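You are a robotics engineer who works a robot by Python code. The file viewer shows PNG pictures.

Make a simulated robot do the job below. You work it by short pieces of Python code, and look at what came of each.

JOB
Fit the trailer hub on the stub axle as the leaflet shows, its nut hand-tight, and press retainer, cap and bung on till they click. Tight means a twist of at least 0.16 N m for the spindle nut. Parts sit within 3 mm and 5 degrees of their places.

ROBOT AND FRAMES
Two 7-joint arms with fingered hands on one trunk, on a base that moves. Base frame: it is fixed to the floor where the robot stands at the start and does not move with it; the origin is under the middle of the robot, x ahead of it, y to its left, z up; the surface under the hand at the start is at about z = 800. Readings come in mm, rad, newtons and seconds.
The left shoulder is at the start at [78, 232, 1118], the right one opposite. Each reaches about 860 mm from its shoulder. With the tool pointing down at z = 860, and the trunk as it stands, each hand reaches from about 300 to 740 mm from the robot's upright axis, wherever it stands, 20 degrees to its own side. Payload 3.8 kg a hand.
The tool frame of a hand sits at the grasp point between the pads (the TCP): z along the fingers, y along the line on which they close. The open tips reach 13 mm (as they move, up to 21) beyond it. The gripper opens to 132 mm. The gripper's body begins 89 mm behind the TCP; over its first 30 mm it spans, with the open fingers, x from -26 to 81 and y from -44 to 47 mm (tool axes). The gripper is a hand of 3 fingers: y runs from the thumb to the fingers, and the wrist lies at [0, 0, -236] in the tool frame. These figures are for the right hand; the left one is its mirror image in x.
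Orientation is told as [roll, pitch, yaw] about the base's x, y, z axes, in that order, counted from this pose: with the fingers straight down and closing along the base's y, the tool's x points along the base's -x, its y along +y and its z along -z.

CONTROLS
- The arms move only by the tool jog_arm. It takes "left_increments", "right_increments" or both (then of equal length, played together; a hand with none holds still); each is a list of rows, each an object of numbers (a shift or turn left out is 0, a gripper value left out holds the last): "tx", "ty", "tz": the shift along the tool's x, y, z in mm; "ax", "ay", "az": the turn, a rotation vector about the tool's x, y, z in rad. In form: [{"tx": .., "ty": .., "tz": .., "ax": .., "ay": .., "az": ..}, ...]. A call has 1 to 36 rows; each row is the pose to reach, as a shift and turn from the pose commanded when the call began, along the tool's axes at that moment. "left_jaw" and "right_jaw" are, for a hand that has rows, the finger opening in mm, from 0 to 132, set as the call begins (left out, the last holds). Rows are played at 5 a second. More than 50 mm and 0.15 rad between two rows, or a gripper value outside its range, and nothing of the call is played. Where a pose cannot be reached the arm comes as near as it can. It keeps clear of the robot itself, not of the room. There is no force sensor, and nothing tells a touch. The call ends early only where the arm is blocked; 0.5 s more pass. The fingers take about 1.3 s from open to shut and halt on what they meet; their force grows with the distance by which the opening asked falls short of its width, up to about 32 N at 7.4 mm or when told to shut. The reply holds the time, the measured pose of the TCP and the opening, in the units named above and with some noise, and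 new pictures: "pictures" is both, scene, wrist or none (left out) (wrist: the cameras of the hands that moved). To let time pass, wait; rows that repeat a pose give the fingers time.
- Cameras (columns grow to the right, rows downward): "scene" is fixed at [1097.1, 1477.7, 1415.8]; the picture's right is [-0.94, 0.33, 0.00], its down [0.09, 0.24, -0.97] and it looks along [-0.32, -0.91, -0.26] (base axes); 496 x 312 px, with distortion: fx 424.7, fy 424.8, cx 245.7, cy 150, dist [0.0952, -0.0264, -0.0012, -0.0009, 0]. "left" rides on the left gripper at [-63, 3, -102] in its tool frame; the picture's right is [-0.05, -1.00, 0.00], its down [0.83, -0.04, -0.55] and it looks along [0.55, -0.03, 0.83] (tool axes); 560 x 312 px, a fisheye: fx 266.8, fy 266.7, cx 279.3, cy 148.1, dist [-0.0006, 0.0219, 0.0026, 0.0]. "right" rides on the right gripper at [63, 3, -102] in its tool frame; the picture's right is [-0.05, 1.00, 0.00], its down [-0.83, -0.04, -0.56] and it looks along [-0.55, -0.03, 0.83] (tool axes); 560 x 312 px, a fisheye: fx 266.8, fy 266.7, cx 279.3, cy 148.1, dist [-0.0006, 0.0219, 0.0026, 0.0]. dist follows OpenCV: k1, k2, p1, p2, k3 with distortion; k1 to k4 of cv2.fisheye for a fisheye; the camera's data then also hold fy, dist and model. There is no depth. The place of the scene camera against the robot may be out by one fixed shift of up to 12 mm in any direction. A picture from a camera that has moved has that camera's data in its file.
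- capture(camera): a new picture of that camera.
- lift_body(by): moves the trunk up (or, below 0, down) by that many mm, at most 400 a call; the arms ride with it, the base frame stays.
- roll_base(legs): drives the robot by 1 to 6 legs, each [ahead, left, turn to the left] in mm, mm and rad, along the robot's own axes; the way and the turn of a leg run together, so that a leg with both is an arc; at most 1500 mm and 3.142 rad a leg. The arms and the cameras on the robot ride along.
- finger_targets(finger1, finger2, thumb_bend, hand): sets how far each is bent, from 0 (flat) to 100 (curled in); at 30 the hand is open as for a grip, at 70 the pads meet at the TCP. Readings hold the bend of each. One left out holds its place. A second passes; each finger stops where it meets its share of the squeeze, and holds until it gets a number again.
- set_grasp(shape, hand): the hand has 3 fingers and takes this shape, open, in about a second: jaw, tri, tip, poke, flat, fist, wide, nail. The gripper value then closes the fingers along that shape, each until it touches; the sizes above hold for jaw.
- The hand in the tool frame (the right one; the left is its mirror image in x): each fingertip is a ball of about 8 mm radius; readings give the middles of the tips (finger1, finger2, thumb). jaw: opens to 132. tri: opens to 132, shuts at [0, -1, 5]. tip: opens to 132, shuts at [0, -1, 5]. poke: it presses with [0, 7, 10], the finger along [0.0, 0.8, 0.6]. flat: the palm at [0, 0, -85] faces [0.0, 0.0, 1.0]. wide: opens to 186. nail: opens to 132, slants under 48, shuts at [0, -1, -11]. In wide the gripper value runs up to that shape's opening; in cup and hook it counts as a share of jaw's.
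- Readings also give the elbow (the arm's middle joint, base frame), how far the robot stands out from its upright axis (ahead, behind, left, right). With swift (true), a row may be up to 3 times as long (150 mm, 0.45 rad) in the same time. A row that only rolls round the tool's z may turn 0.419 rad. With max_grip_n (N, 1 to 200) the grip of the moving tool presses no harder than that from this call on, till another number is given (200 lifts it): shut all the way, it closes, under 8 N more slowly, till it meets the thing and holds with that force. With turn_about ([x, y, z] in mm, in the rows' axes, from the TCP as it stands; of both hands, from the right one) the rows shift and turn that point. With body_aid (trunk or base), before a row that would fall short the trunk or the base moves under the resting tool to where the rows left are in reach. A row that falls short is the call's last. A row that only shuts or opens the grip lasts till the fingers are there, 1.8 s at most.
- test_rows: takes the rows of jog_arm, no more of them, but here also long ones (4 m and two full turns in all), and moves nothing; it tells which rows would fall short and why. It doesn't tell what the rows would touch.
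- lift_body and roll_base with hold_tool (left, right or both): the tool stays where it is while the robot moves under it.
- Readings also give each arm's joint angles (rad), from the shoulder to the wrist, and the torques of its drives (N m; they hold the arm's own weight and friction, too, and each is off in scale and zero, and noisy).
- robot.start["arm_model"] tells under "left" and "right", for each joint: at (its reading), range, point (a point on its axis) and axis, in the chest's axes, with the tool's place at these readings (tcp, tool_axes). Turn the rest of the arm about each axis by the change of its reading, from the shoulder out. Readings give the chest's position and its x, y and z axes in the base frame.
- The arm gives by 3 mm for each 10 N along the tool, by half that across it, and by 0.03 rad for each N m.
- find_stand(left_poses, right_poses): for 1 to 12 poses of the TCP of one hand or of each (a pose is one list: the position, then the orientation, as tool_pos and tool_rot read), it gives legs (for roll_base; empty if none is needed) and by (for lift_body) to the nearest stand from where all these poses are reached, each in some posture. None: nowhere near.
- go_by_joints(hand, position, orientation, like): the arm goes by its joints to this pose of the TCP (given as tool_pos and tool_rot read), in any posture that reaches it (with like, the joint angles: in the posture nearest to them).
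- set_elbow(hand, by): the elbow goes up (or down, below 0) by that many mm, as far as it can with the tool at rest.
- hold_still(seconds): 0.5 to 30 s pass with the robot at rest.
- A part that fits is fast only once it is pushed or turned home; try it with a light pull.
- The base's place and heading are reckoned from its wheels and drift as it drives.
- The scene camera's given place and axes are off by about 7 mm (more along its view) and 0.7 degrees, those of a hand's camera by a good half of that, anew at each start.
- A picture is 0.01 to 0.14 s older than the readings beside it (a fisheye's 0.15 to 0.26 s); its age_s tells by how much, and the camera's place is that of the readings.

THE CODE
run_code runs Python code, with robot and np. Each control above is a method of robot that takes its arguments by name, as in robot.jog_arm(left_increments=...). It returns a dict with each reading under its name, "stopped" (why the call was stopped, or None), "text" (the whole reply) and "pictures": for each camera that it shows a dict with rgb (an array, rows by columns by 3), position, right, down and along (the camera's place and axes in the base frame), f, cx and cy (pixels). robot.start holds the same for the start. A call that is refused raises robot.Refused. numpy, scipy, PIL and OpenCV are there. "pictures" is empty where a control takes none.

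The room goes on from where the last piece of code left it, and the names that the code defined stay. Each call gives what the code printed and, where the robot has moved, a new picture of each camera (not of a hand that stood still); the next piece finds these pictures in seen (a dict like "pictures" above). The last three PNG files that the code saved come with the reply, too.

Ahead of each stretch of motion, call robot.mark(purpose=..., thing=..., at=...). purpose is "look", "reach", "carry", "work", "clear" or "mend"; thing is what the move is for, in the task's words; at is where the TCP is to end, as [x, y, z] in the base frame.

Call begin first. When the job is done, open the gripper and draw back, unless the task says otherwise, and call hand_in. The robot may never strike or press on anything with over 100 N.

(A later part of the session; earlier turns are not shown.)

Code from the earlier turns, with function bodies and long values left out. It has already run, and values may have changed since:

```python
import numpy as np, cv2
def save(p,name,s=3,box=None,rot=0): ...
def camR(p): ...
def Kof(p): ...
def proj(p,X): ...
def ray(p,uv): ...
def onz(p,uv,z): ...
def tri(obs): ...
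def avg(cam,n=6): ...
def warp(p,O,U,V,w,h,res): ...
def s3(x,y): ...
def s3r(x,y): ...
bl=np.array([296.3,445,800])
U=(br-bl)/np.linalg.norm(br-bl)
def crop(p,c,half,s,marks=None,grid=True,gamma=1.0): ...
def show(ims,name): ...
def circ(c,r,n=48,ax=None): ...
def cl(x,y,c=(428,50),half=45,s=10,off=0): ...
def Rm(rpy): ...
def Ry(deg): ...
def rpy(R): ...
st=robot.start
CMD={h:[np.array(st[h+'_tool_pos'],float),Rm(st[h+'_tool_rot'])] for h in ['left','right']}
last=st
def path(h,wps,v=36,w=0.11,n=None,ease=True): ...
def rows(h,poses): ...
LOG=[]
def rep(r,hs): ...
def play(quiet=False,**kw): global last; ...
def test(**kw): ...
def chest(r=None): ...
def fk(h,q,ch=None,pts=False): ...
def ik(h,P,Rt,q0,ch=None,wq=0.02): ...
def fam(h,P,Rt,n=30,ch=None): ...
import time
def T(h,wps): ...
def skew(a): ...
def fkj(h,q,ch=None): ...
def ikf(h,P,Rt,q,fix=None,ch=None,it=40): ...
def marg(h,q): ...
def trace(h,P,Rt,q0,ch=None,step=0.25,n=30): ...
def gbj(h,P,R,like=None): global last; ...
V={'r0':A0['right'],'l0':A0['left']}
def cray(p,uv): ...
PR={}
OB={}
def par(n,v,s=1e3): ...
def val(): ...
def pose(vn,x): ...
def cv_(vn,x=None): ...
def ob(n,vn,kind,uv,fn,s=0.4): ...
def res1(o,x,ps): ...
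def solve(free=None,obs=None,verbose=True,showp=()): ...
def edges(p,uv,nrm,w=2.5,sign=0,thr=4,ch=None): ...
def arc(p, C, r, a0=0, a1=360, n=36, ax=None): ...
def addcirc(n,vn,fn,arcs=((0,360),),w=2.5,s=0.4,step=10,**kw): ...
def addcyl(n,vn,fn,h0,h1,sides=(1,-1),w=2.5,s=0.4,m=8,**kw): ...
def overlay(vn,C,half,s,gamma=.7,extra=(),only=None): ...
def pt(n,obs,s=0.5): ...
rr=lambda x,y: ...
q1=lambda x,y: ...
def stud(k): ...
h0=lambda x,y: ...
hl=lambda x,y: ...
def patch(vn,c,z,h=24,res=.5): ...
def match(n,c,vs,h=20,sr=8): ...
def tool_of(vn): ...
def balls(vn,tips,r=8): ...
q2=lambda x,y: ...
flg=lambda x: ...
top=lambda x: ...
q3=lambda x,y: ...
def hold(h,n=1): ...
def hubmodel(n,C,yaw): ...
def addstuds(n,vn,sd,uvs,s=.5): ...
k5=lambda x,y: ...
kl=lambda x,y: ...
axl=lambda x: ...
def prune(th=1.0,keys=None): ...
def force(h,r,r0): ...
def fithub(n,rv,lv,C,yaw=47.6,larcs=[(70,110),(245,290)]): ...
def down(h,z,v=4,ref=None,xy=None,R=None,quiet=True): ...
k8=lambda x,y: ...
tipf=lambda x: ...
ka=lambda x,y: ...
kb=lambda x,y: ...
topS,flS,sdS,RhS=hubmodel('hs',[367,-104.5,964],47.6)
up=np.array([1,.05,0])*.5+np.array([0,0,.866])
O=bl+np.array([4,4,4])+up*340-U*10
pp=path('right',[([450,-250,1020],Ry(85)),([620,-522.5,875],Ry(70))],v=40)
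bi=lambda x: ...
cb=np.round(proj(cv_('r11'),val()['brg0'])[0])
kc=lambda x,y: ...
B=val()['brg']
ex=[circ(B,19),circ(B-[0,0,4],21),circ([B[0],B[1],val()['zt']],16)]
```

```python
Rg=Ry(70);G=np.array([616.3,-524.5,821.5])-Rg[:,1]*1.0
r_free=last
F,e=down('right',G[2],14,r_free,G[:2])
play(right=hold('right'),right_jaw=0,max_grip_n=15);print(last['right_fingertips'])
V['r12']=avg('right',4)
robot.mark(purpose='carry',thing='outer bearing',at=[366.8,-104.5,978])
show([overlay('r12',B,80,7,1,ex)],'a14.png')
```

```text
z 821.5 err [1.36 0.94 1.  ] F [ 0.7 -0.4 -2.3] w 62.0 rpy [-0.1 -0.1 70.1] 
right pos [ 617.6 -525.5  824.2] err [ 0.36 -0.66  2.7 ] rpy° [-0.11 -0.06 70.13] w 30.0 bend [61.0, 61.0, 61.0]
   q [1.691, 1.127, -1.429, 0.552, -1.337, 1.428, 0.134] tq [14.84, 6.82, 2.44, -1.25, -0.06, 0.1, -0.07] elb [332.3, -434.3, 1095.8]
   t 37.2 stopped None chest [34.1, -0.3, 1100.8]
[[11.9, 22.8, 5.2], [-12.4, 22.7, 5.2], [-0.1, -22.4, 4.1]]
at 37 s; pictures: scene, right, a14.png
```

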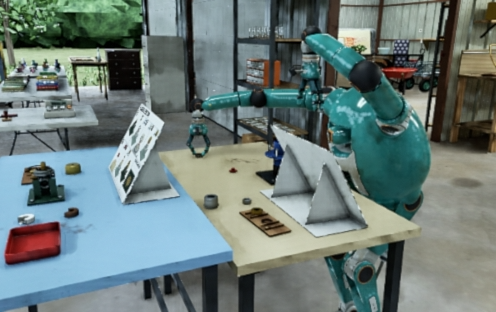

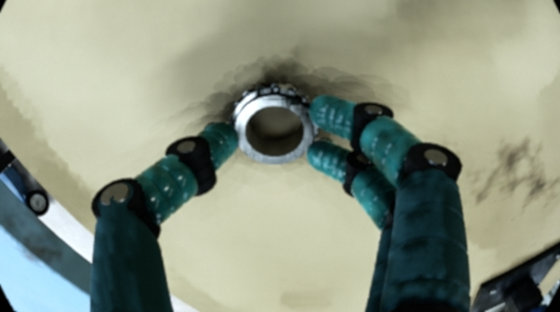

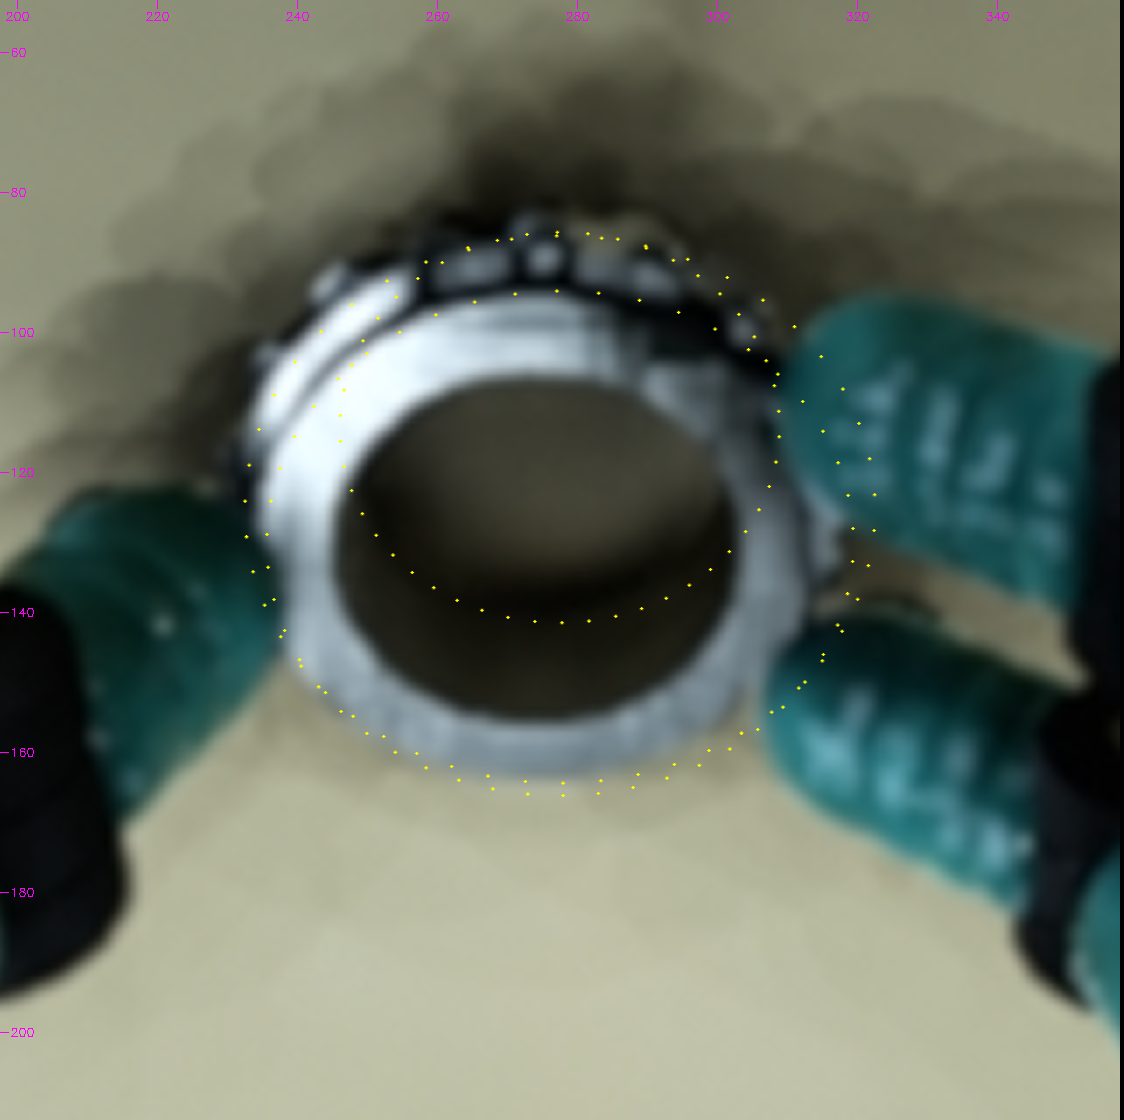

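```python
play(right=path('right',[(CMD['right'][0]+[0,0,32],None)],v=10));print(last['right_fingertips'])
V['r13']=avg('right',4)
show([crop(V['r12'],(277,128),70,7),crop(V['r13'],(277,128),70,7),crop(avg('scene',4),(199,145),25,12)],'a15.png')
```

```text
right pos [ 617.2 -524.7  854.6] err [-0.04  0.14  1.1 ] rpy° [-0.11  0.06 70.13] w 5.6 bend [68.0, 68.0, 68.0]
   q [1.742, 1.162, -1.431, 0.583, -1.351, 1.477, 0.15] tq [16.25, 6.91, 3.29, -1.5, 0.0, 0.09, -0.06] elb [331.8, -441.4, 1111.8]
   t 38.5 stopped None chest [34.4, -0.6, 1100.7]
[[12.1, 9.8, 4.8], [-11.9, 11.2, 5.5], [-0.1, -11.7, 3.8]]
at 38 s; pictures: scene, right
```

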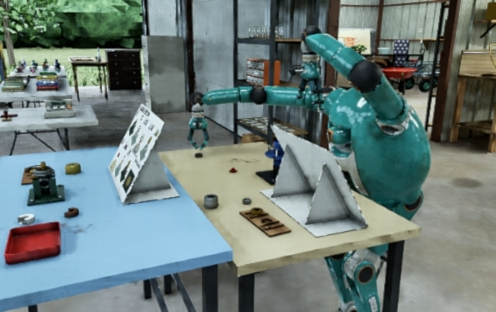

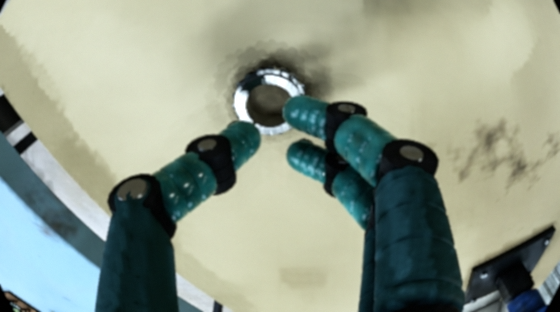

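```python
V['r13']=avg('right',4)
TIPS={'r1':LOG[0]['right_fingertips'],'r2':LOG[1]['right_fingertips'],'r11':[[11.9,39.2,4.3],[-11.7,39.4,5.0],[0.2,-40.1,4.1]],'r13':last['right_fingertips'],'r10':[[12.0,44.7,4.9],[-11.9,43.7,4.6],[-0.5,-45.9,4.3]]}
ims=[]
for vn in ['r1','r11','r13']:
    Bs=balls(vn,TIPS[vn],7)
    ims.append(np.vstack([overlay(vn,Bs[2].mean(0),35,6,.6,Bs,'zz'),overlay(vn,(Bs[0].mean(0)+Bs[1].mean(0))/2,42,5,.6,Bs,'zz')]))
show(ims,'a16.png');time.sleep(2)
```

```text
at 38 s; pictures: a16.png
```

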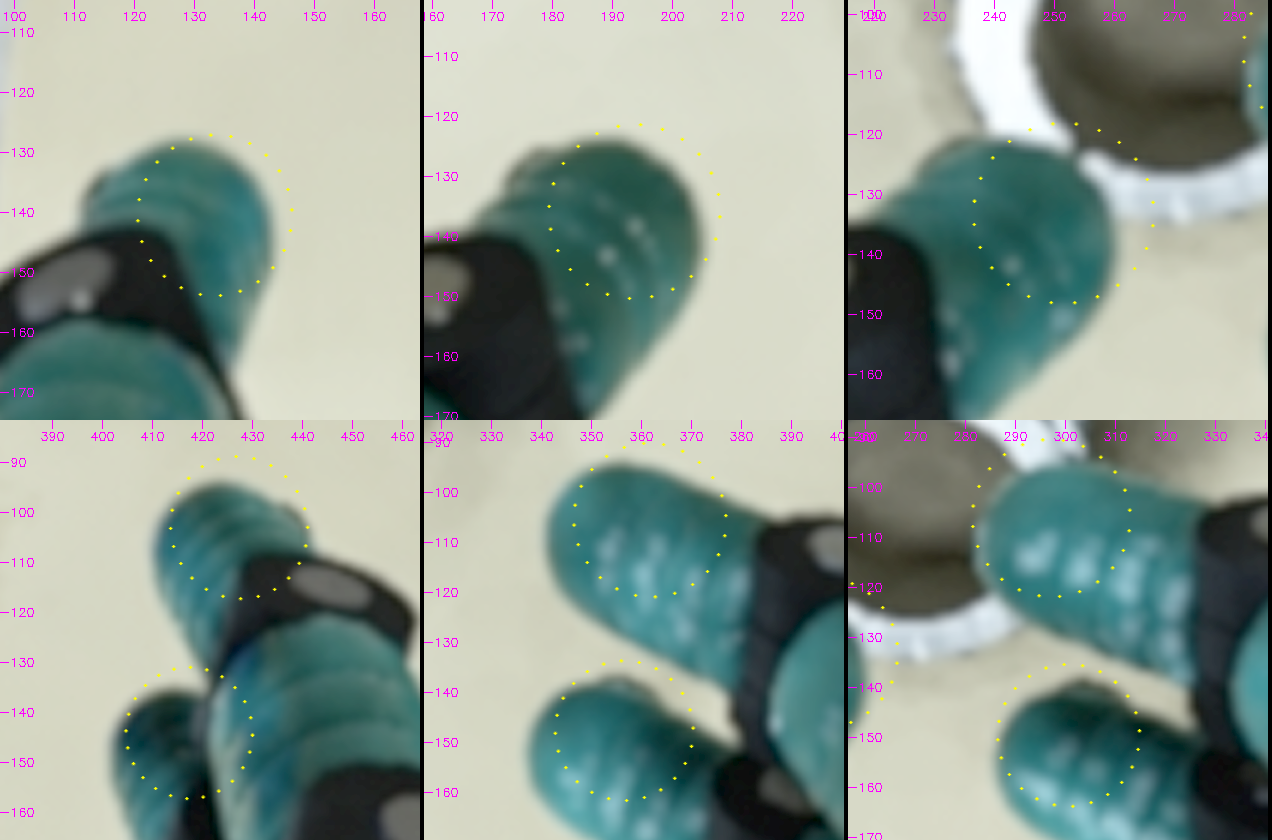

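View /workdir/runs/start0/a15.png

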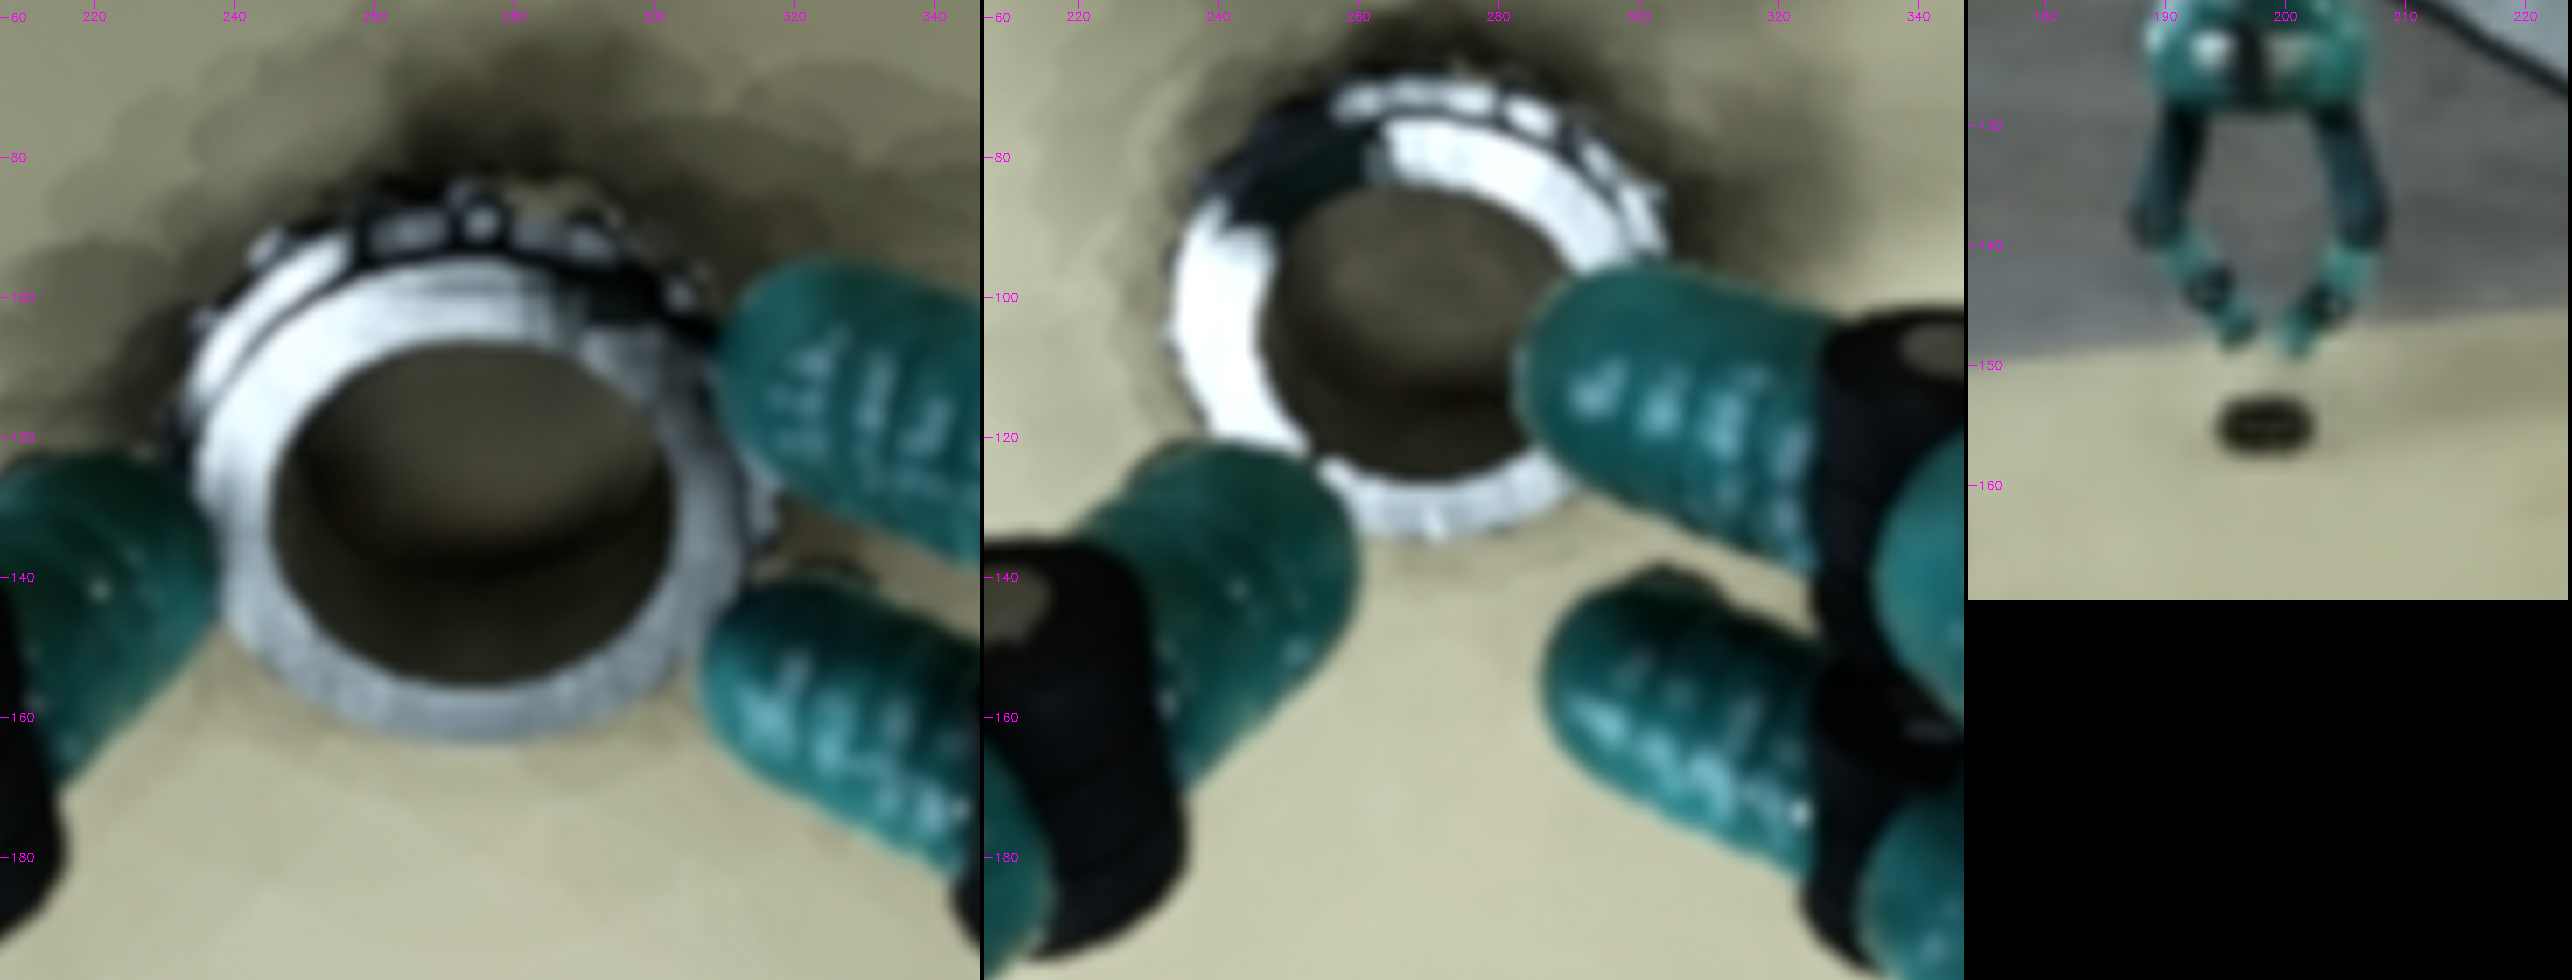

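```python
PR['he_r'][2][:3]=3.5;PR['he_l'][2][:3]=3.5;PR['zt'][2][:]=2.0
par('rball',[7,7.7],1.)
def addballs(vn,tips,s=1.5):
    P,Rt=tool_of(vn);p=cv_(vn);im=p['rgb'].astype(float)
    for k,t in enumerate(tips):
        C=P+Rt@np.array(t);c=proj(p,C)[0]+[0,2];rp=7.2*p['f']/np.linalg.norm(C-p['position'])
        right=c[0]<277
        a=np.radians(np.linspace(-95,15,9)) if right else np.radians(np.linspace(165,270,9))
        if k==1: a=a[:7] if not right else a[2:]
        n=np.stack([np.cos(a),np.sin(a)],1);E=edges(p,c+rp*n,n,w=7,sign=1,ch=[1,0,0],thr=8)
        if len(E)>3:
            par('fo%d'%k+vn,[0,0],.6)
            ob('ball%d'%k,vn,'ball',E,lambda x,C=C,k=k,Rt=Rt,vn=vn:(C+Rt@np.r_[0,x['fo%d'%k+vn]],x['rball'][int(k==2)]),s)
for vn in ['r1','r11','r10']: addballs(vn,TIPS[vn],.8)
addballs('l0',st['left_fingertips'],.8)
solve(verbose=False,showp=['brg','rbi','zt','tip','he_r','he_l','rball','hs'])
x=val();print({k:res1(o,x,{o[0]:pose(o[0],x)}).round(1) for k,o in OB.items() if k.startswith('ball')})
par('brg2',x['brg']+[4,-2,0]);bi2=lambda x:(x['brg2'],x['rbi'])
kd=lambda x,y: cl(x,y,(277,128),70,7,984)
ob('bi2','r13','circ',[kd(1253,325),kd(1420,183),kd(1425,484),kd(1545,235),kd(1300,432)],bi2,.5)
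solve(['brg2'],['bi2@r13'],True,['brg2'])
print(onz(cv_('r13'),proj(cv_('r13'),val()['brg2'])[0],x['brg'][2]))
```

```text
brg [ 613.86 -524.98  821.46] +- [0.34 0.41 1.04]
rbi [12.84] +- [0.09]
zt [803.06] +- [0.72]
tip [ 365.13 -105.35  985.07] +- [0.24 0.28 0.61]
he_r [ 2.75 -1.82  0.66 -9.3   3.58  2.09] +- [0.29 0.34 0.6  1.53 1.11 1.16]
he_l [-0.32 -2.29  4.34 -0.14  4.97  3.27] +- [0.59 0.46 0.69 1.77 1.8  1.47]
rball [7.12 7.96] +- [0.22 0.34]
hs [ 364.76 -105.8   963.71] +- [0.38 0.4  0.81]
{'ball0@r1': array([ 1.1,  0.7,  0.4,  0.1, -0.4, -0.4, -0.5, -0.6, -0.8]), 'ball1@r1': array([ 0.4,  0.2,  0.2,  0. , -0. ,  0.1,  0.1]), 'ball2@r1': array([ 0.9,  0.4,  0.2,  0.1, -0.1, -0.3, -0.5, -0.6, -0.6]), 'ball0@r11': array([ 0.3,  0.2,  0.2,  0.1, -0. , -0.2, -0.1, -0.4, -0. ]), 'ball1@r11': array([ 0.4,  0.2,  0.2,  0. , -0. , -0.2, -0.1]), 'ball2@r11': array([-0.1, -0.2, -0.3, -0.1, -0. , -0. , -0.1,  0.1,  0.5]), 'ball0@r10': array([ 0.2,  0.1, -0.1,  0. , -0. , -0. , -0.3, -0.6, -0.5]), 'ball1@r10': array([-0.4, -0.4,  0.3,  0.1,  0.4,  0.7,  0.3]), 'ball2@r10': array([ 0.6,  0.6,  0.2,  0.2, -0.4, -0.4, -0.1, -0.3, -0.4]), 'ball0@l0': array([-0.5, -0.4, -0.4, -0.3, -0. , -0. ,  0.4,  0.6,  0.9]), 'ball1@l0': array([ 0.6,  0.2, -0.1, -0.2, -0.3, -0.3, -0.4]), 'ball2@l0': array([ 1.9,  1.2,  0.3, -0.2, -0.3,  0.4,  0. ,  0. ,  0.1])}
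rms {'bi2@r13': 0.18}
brg2 [ 618.53 -526.59  823.63] +- [0.41 0.57 1.46]
[ 619.01 -525.69  821.46]
at 38 s; pictures: none, as the robot has not moved
```

```python
for k in [k for k in PR if k.startswith('v_')]: PR[k][2]=np.array([.7,.7,.7,.003,.003,.003])
robot.mark(purpose='mend',thing='outer bearing',at=[620.7,-525.4,815.5])
print(tool_of('r13')[0]-CMD['right'][0],tool_of('r12')[0])
G=np.array([619.3,-524.9,815.5])-Rg[:,1]*1.5
p0=CMD['right'][0].copy()
play(right=hold('right',2)+path('right',[([G[0],G[1],842],None),([G[0],G[1],822],None)],v=7),right_jaw=58,quiet=True);r_free=last;print(last['right_width'])
F,e=down('right',G[2],3,r_free)
V['r14']=avg('right',4);print(tool_of('r14')[0])
show([crop(V['r14'],(277,128),100,6)],'a17.png')
```

```text
[0.01 1.47 0.43] [ 617.13 -523.89  824.  ]
57.4
z 815.5 err [ 0.89 -0.49  0.  ] F [-0.1 -0.1  0.9] w 57.4 rpy [-0.1 -0.1 70.1] 
[ 621.1  -525.15  815.91]
at 42 s; pictures: scene, right, a17.png
```

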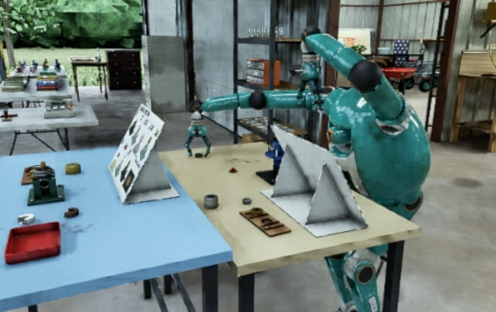

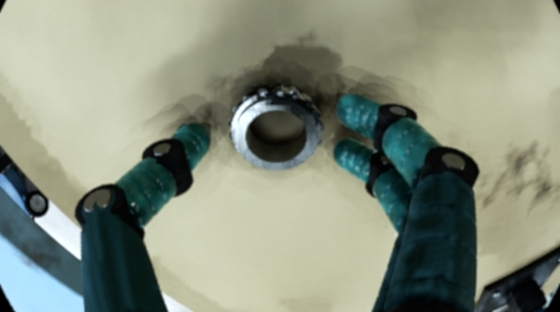

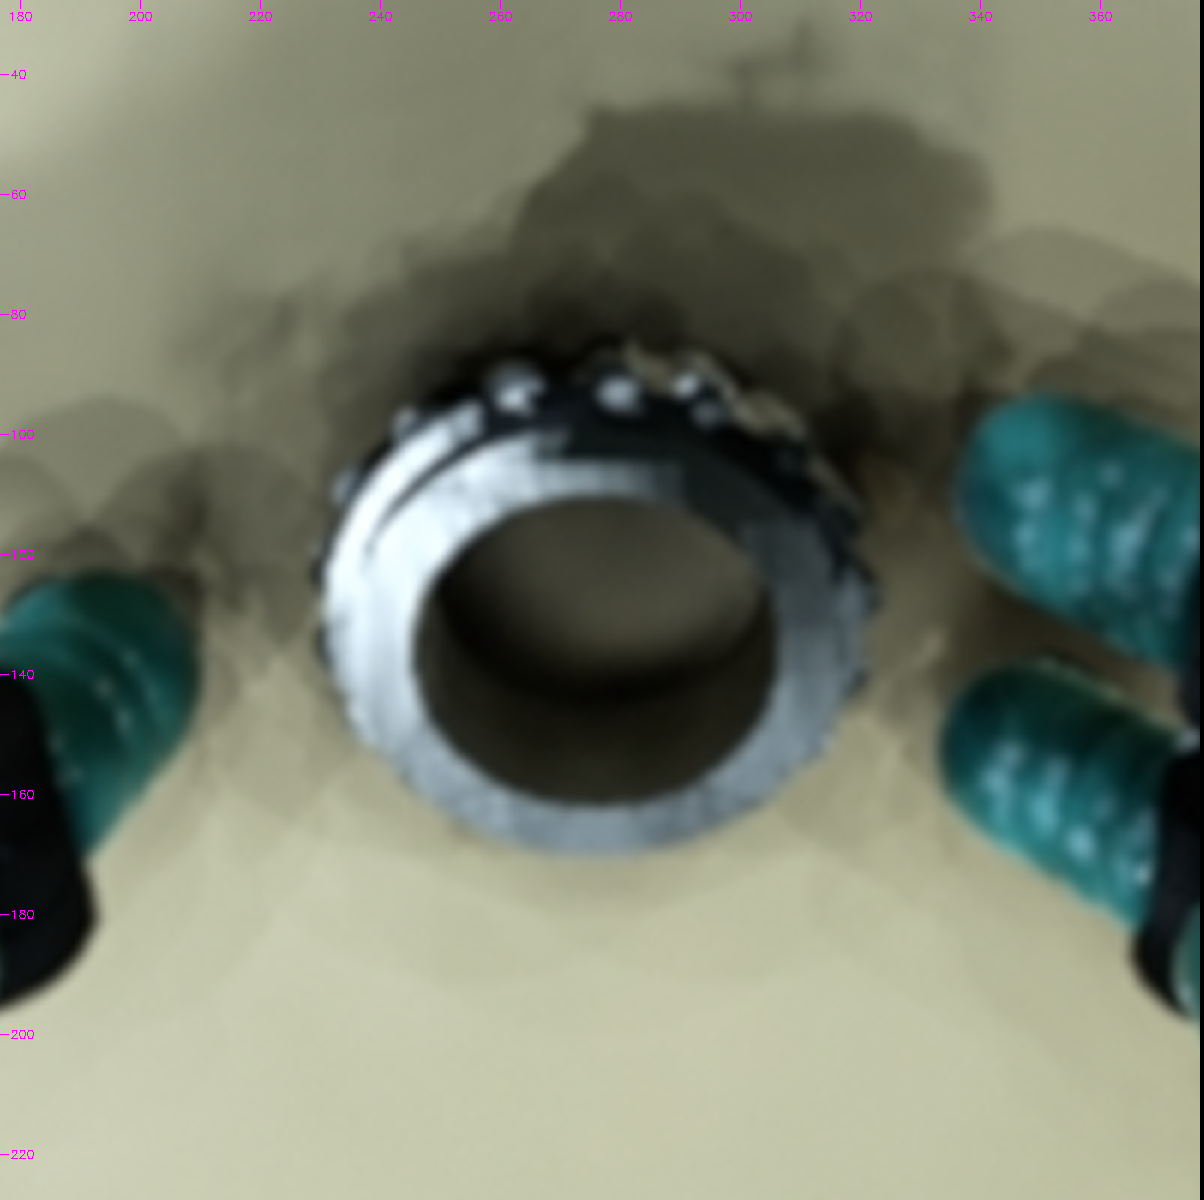

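```python
addcirc('bi2','r14',bi2,s=.3,w=4)
solve(['brg2'],['bi2@r13','bi2@r14'],False);addcirc('bi2','r14',bi2,s=.3,w=2)
solve(['brg2','rbi'],['bi2@r13','bi2@r14'],True,['brg2','rbi'])
P,Rt=tool_of('r14');print('in tool',Rt.T@(val()['brg2']-P))
play(right=hold('right'),right_jaw=0,max_grip_n=15);print(last['right_fingertips'],force('right',last,r_free))
V['r15']=avg('right',4);print(tool_of('r15')[0])
show([crop(V['r15'],(277,128),80,7)],'a18.png');time.sleep(2)
```

```text
rms {'bi2@r13': 0.52, 'bi2@r14': 0.87}
brg2 [ 617.75 -527.7   826.39] +- [0.3  0.69 1.16]
rbi [12.84] +- [0.19]
in tool [  3.56   2.29 -10.47]
right pos [ 621.7 -526.1  815.3] err [ 0.99 -0.69 -0.2 ] rpy° [-0.11  0.06 70.13] w 37.8 bend [59.0, 59.0, 58.0]
   q [1.684, 1.087, -1.422, 0.478, -1.339, 1.426, 0.099] tq [16.18, 7.78, 2.85, -1.66, 0.0, 0.04, -0.05] elb [344.8, -425.7, 1086.7]
   t 43.3 stopped None chest [34.6, -0.7, 1100.7]
[[12.0, 26.9, 4.7], [-12.1, 25.1, 4.8], [-0.6, -27.8, 4.0]] [ 0.14 -0.02 -0.05]
[ 621.22 -525.27  815.71]
at 43 s; pictures: scene, right, a18.png
```

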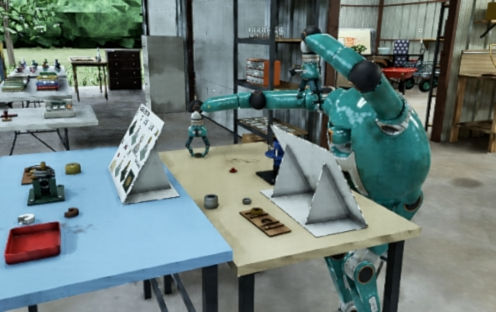

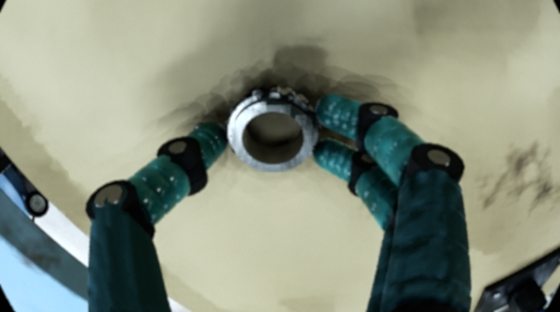

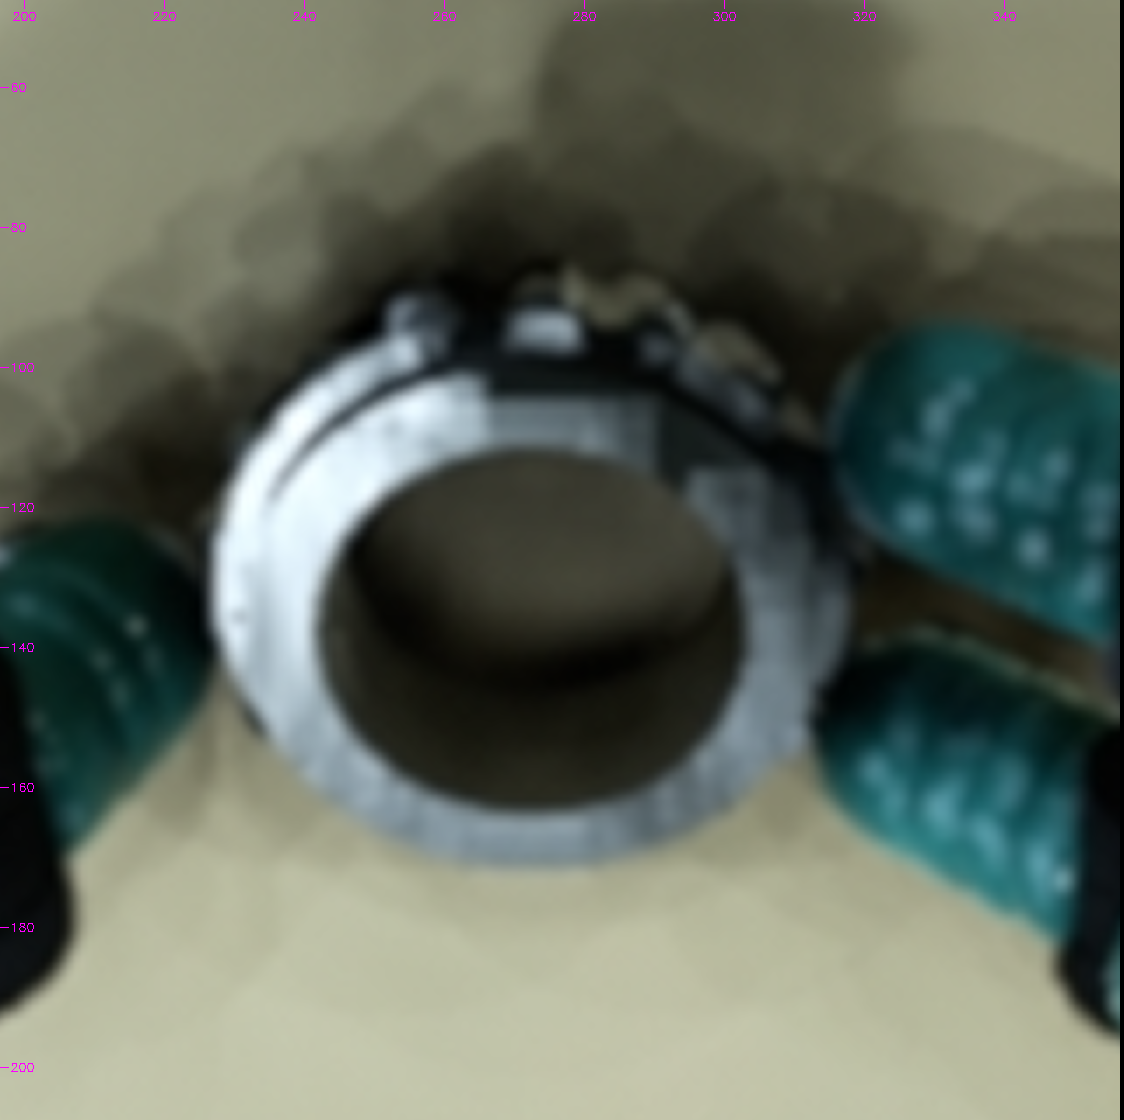

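```python
robot.mark(purpose='carry',thing='outer bearing',at=[365.5,-105,978])
play(right=path('right',[(CMD['right'][0]+[-2,2,32],None)],v=10));print(last['right_fingertips'])
V['r16']=avg('right',4)
show([crop(V['r15'],(277,128),70,6),crop(V['r16'],(277,128),70,6)],'a19.png');time.sleep(2)
```

```text
right pos [ 619.3 -523.4  850.1] err [0.59 0.01 2.6 ] rpy° [-0.17  0.06 70.13] w 38.1 bend [59.0, 59.0, 58.0]
   q [1.731, 1.154, -1.424, 0.581, -1.354, 1.468, 0.154] tq [16.43, 7.8, 3.46, -1.17, -0.03, 0.11, 0.0] elb [331.6, -436.3, 1105.9]
   t 44.6 stopped None chest [34.5, -0.6, 1100.7]
[[12.0, 26.9, 4.7], [-12.1, 25.1, 4.8], [0.9, -26.4, 4.2]]
at 45 s; pictures: scene, right, a19.png
```

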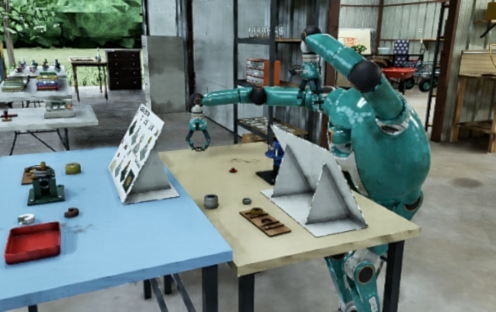

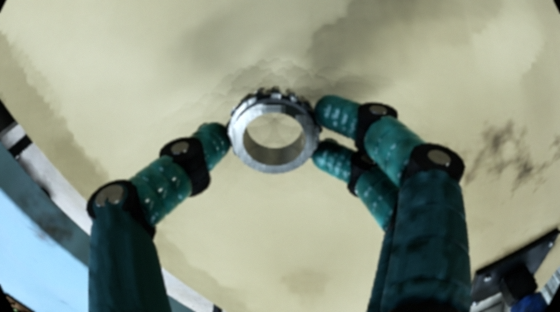

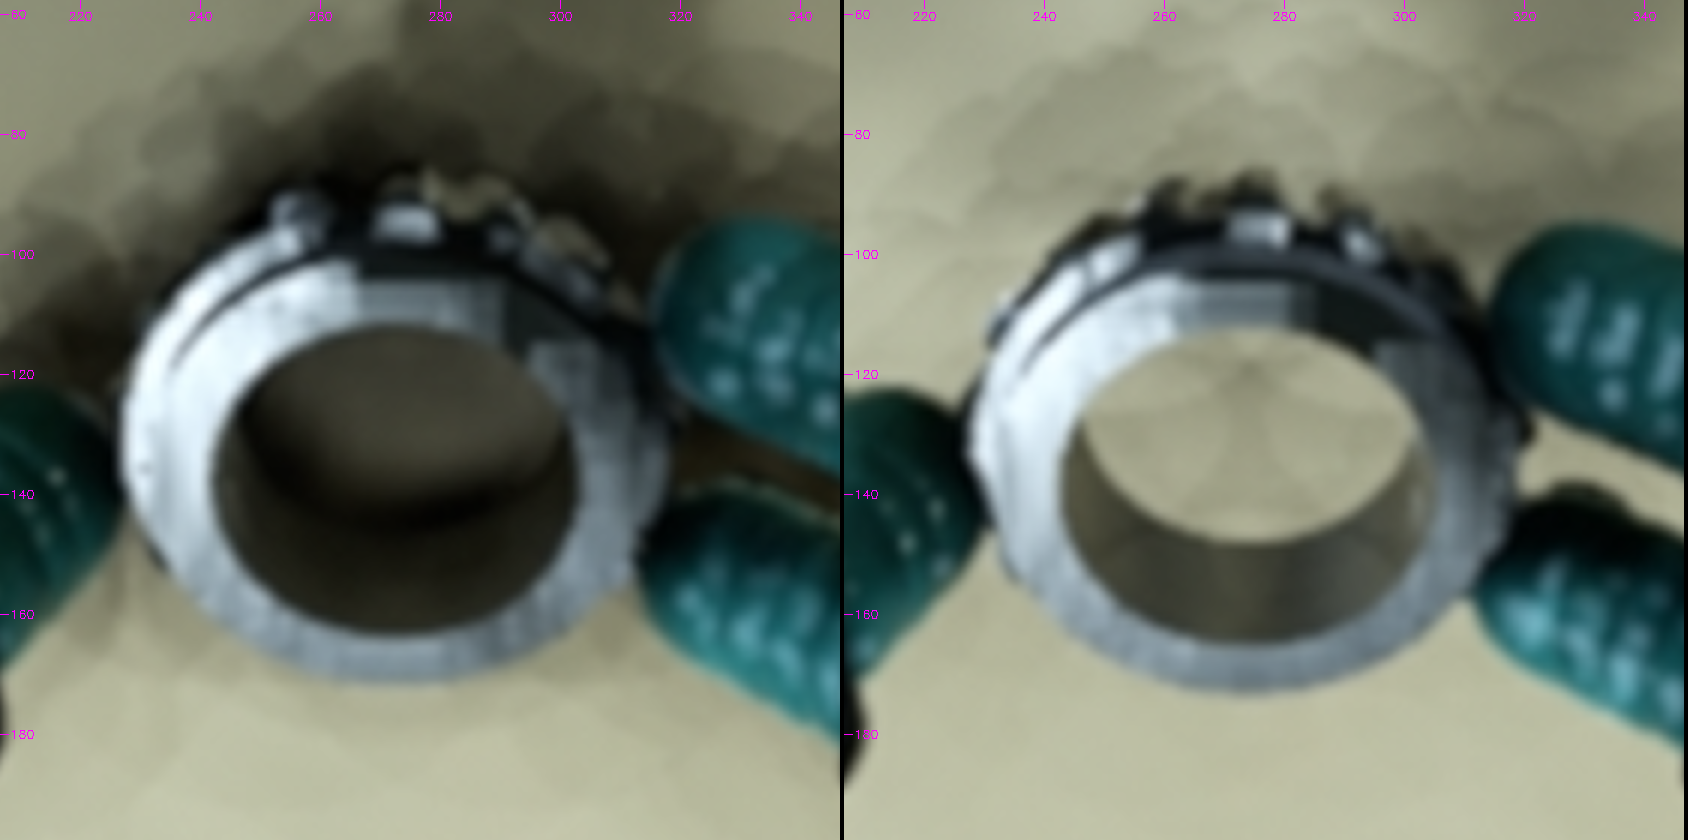

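```python
pp=path('right',[([480,-300,990],Ry(83)),([385,-135,1016],Ry(91)),([365.8,-105,1010],Ry(93))],v=36)
test(right=pp)
play(right=pp);print(last['right_fingertips'])
V['r17']=avg('right',6);V['l7']=avg('left',8);print(tool_of('r17')[0])
show([crop(V['r17'],(277,115),70,7,gamma=.7),crop(V['l7'],(455,65),45,10,gamma=.7)],'a20.png');time.sleep(2)
```

```text
every row is in reach
right fingertips at the last pose, as now bent (base frame): [[339.0, -118.0, 1005.0], [339.0, -94.0, 1005.0], [393.0, -104.0, 1006.0]]
right pos [ 366.4 -105.2 1011.5] err [ 0.6 -0.2  1.5] rpy° [ 0.11  0.   92.82] w 37.9 bend [59.0, 59.0, 59.0]
   q [2.236, 1.148, -1.3, 2.175, -1.131, 1.569, 1.484] tq [12.39, 2.15, 5.49, -2.03, -0.02, -0.02, 0.03] elb [328.9, -401.5, 1239.5]
   t 48.7 stopped None chest [33.5, -0.4, 1100.8]
[[12.0, 26.9, 4.7], [-12.1, 25.1, 4.8], [0.9, -26.4, 4.2]]
[ 364.95 -104.4  1011.78]
at 49 s; pictures: scene, right, a20.png
```

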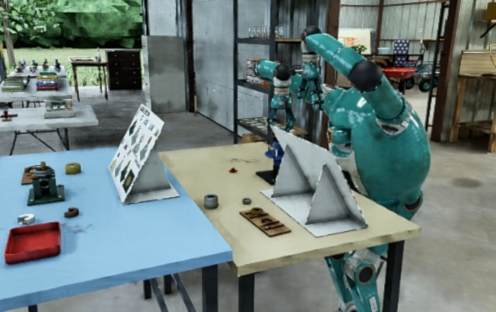

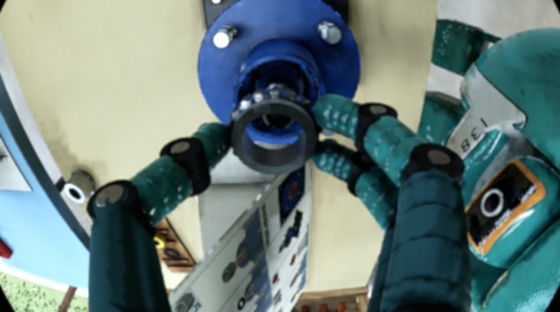

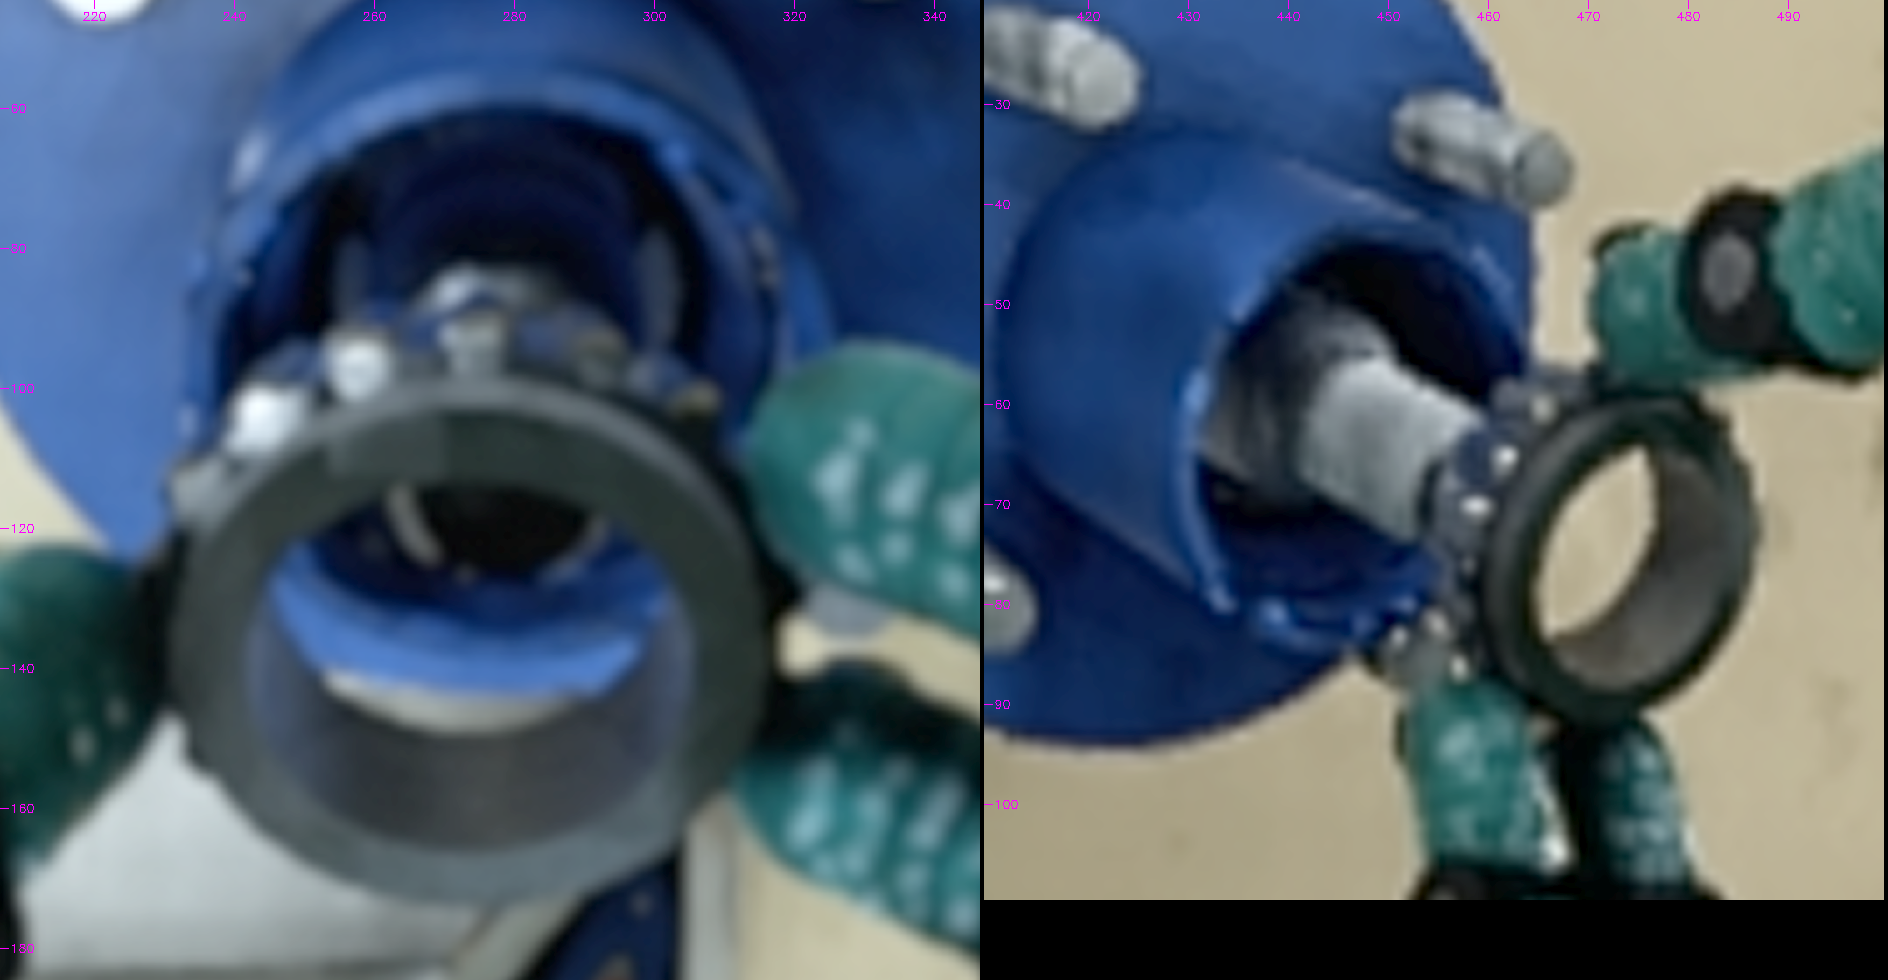

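```python
for k in [k for k in OB if k.split('@')[0] in('bi','bc','bi2')]: del OB[k]
for k in ['brg','brg2','rbi','v_r13','v_r14']: PR.pop(k,None)
_ob=ob
def ob(n,vn,kind,uv,fn,s=0.4):
    if 'v_'+vn not in PR and vn[0]!='s': par('v_'+vn,np.zeros(6),np.array([.7,.7,.7,.003,.003,.003]))
    _ob(n,vn,kind,uv,fn,s)
PR['zt'][2][:]=1.0
def track(v0,v1,uv,h=6,sr=6):
    a=V[v0]['rgb'].astype(np.float32);b=V[v1]['rgb'].astype(np.float32);S_=4
    def sub(im,c,h): return cv2.warpAffine(im,np.array([[S_,0,-(c[0]-h)*S_],[0,S_,-(c[1]-h)*S_]],float),(2*h*S_+1,2*h*S_+1),flags=cv2.INTER_CUBIC)
    m=cv2.matchTemplate(sub(b,uv,h+sr),sub(a,uv,h),cv2.TM_CCOEFF_NORMED);i,j=np.unravel_index(m.argmax(),m.shape)
    return np.array(uv)+np.array([j,i])/S_-sr,m.max()
def carry_obs(v0,v1,names,th=.85):
    for n in names:
        o=OB[n+'@'+v0];uv,q=track(v0,v1,o[5][0]);print(n,uv-o[5][0],round(float(q),2),end='; ')
        if q>th: ob(n,v1,'pt',uv,o[3],o[4]*.7)
    print()
print([k for k in OB if k.endswith('@l6')])
carry_obs('l6','l7',['hss0','hss1','hss3'])
par('rst',5.5)
def studcircs(vn,ks,sd=None,arcs=((100,260),),w=3):
    sd=sd or sdS
    for k in ks: addcirc('sc%d'%k,vn,lambda x,k=k:(sd(k)(x),x['rst']),arcs,w=w,s=.35,step=20)
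studcircs('r10',[2,3],w=2);studcircs('r17',[2,3])
addcirc('hsf','r17',flS,[(50,115),(245,310)],s=.3,w=3)
addcirc('tipc','r17',tipf,[(110,250)],step=15,s=.3,w=3)
ke=lambda x,y: cl(x,y,(277,115),70,7);kf=lambda x,y: cl(x,y,(455,65),45,10,984)
par('bb',[365,-105,1014]);par('bbt',[0,0],.06);par('rbi',13.7,.5);par('hb',15,1.5)
axb=lambda x: cv2.Rodrigues(np.r_[x['bbt'],0.])[0][:,2]
bT=lambda x:(x['bb'],x['rbi'],axb(x));bB=lambda x:(x['bb']-x['hb']*axb(x),x['rbi'],axb(x))
ob('bT','r17','circ',[ke(247,665),ke(697,665),ke(472,480),ke(470,855)],bT,.5);ob('bB','r17','circ',[ke(472,735),ke(330,683),ke(610,688)],bB,.5)
ob('bT','l7','circ',[kf(1535,590),kf(1570,487),kf(1660,432),kf(1724,520),kf(1600,685)],bT,.5);ob('bB','l7','circ',[kf(1653,500),kf(1620,598),kf(1560,637)],bB,.5)
solve(verbose=False)
for it in range(2):
    addcirc('bT','r17',bT,s=.3,w=1.5);addcirc('bB','r17',bB,[(125,235)],s=.3,w=1.5);addcirc('bT','l7',bT,s=.3,w=1.2,step=15);addcirc('bB','l7',bB,[(130,230)],s=.3,w=1.2)
    solve(verbose=False) if it==0 else None
    prune(1.0)
solve(verbose=False,showp=['bb','bbt','rbi','hb','tip','hs','hst','he_r','he_l','zt','rtip','rsp','v_r17','v_l7'])
x=val();print('tilt',np.degrees(x['bbt']),'bottom',bB(x)[0])
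show([overlay('r17',(277,100),90,6),overlay('l7',(455,65),45,10)],'a21.png');time.sleep(2)
```

```text
['hss0@l6', 'hss3@l6', 'hss1@l6', 'hss2@l6', 'tip@l6', 'hsf@l6']
hss0 [ 0. -0.] 0.98; hss1 [0.   0.25] 0.99; hss3 [-0.25  0.  ] 0.95; 
bb [ 365.26 -106.69 1016.35] +- [0.34 0.45 0.74]
bbt [-0.   -0.01] +- [0.01 0.01]
rbi [13.58] +- [0.09]
hb [14.24] +- [0.2]
tip [ 364.81 -105.22  985.2 ] +- [0.3  0.32 0.62]
hs [ 364.26 -105.62  963.65] +- [0.36 0.39 0.83]
hst [ 0.01 -0.01] +- [0. 0.]
he_r [ 2.45 -1.71  1.16 -7.43  6.11  4.2 ] +- [0.4  0.45 0.64 2.12 1.82 1.72]
he_l [-0.17 -2.12  4.3   0.2   3.12  4.83] +- [0.78 0.67 0.84 2.28 2.23 2.17]
zt [802.48] +- [0.67]
rtip [7.3] +- [0.07]
rsp [13.64] +- [0.13]
v_r17 [-1.11 -0.1  -0.3  -0.49  1.87  1.44] +- [0.44 0.49 0.55 2.56 2.45 2.75]
v_l7 [-0.18  0.53  0.27  2.02 -0.57  3.56] +- [0.63 0.61 0.65 2.28 2.14 2.45]
tilt [-0.15 -0.48] bottom [ 365.38 -106.73 1002.1 ]
at 49 s; pictures: a21.png
```

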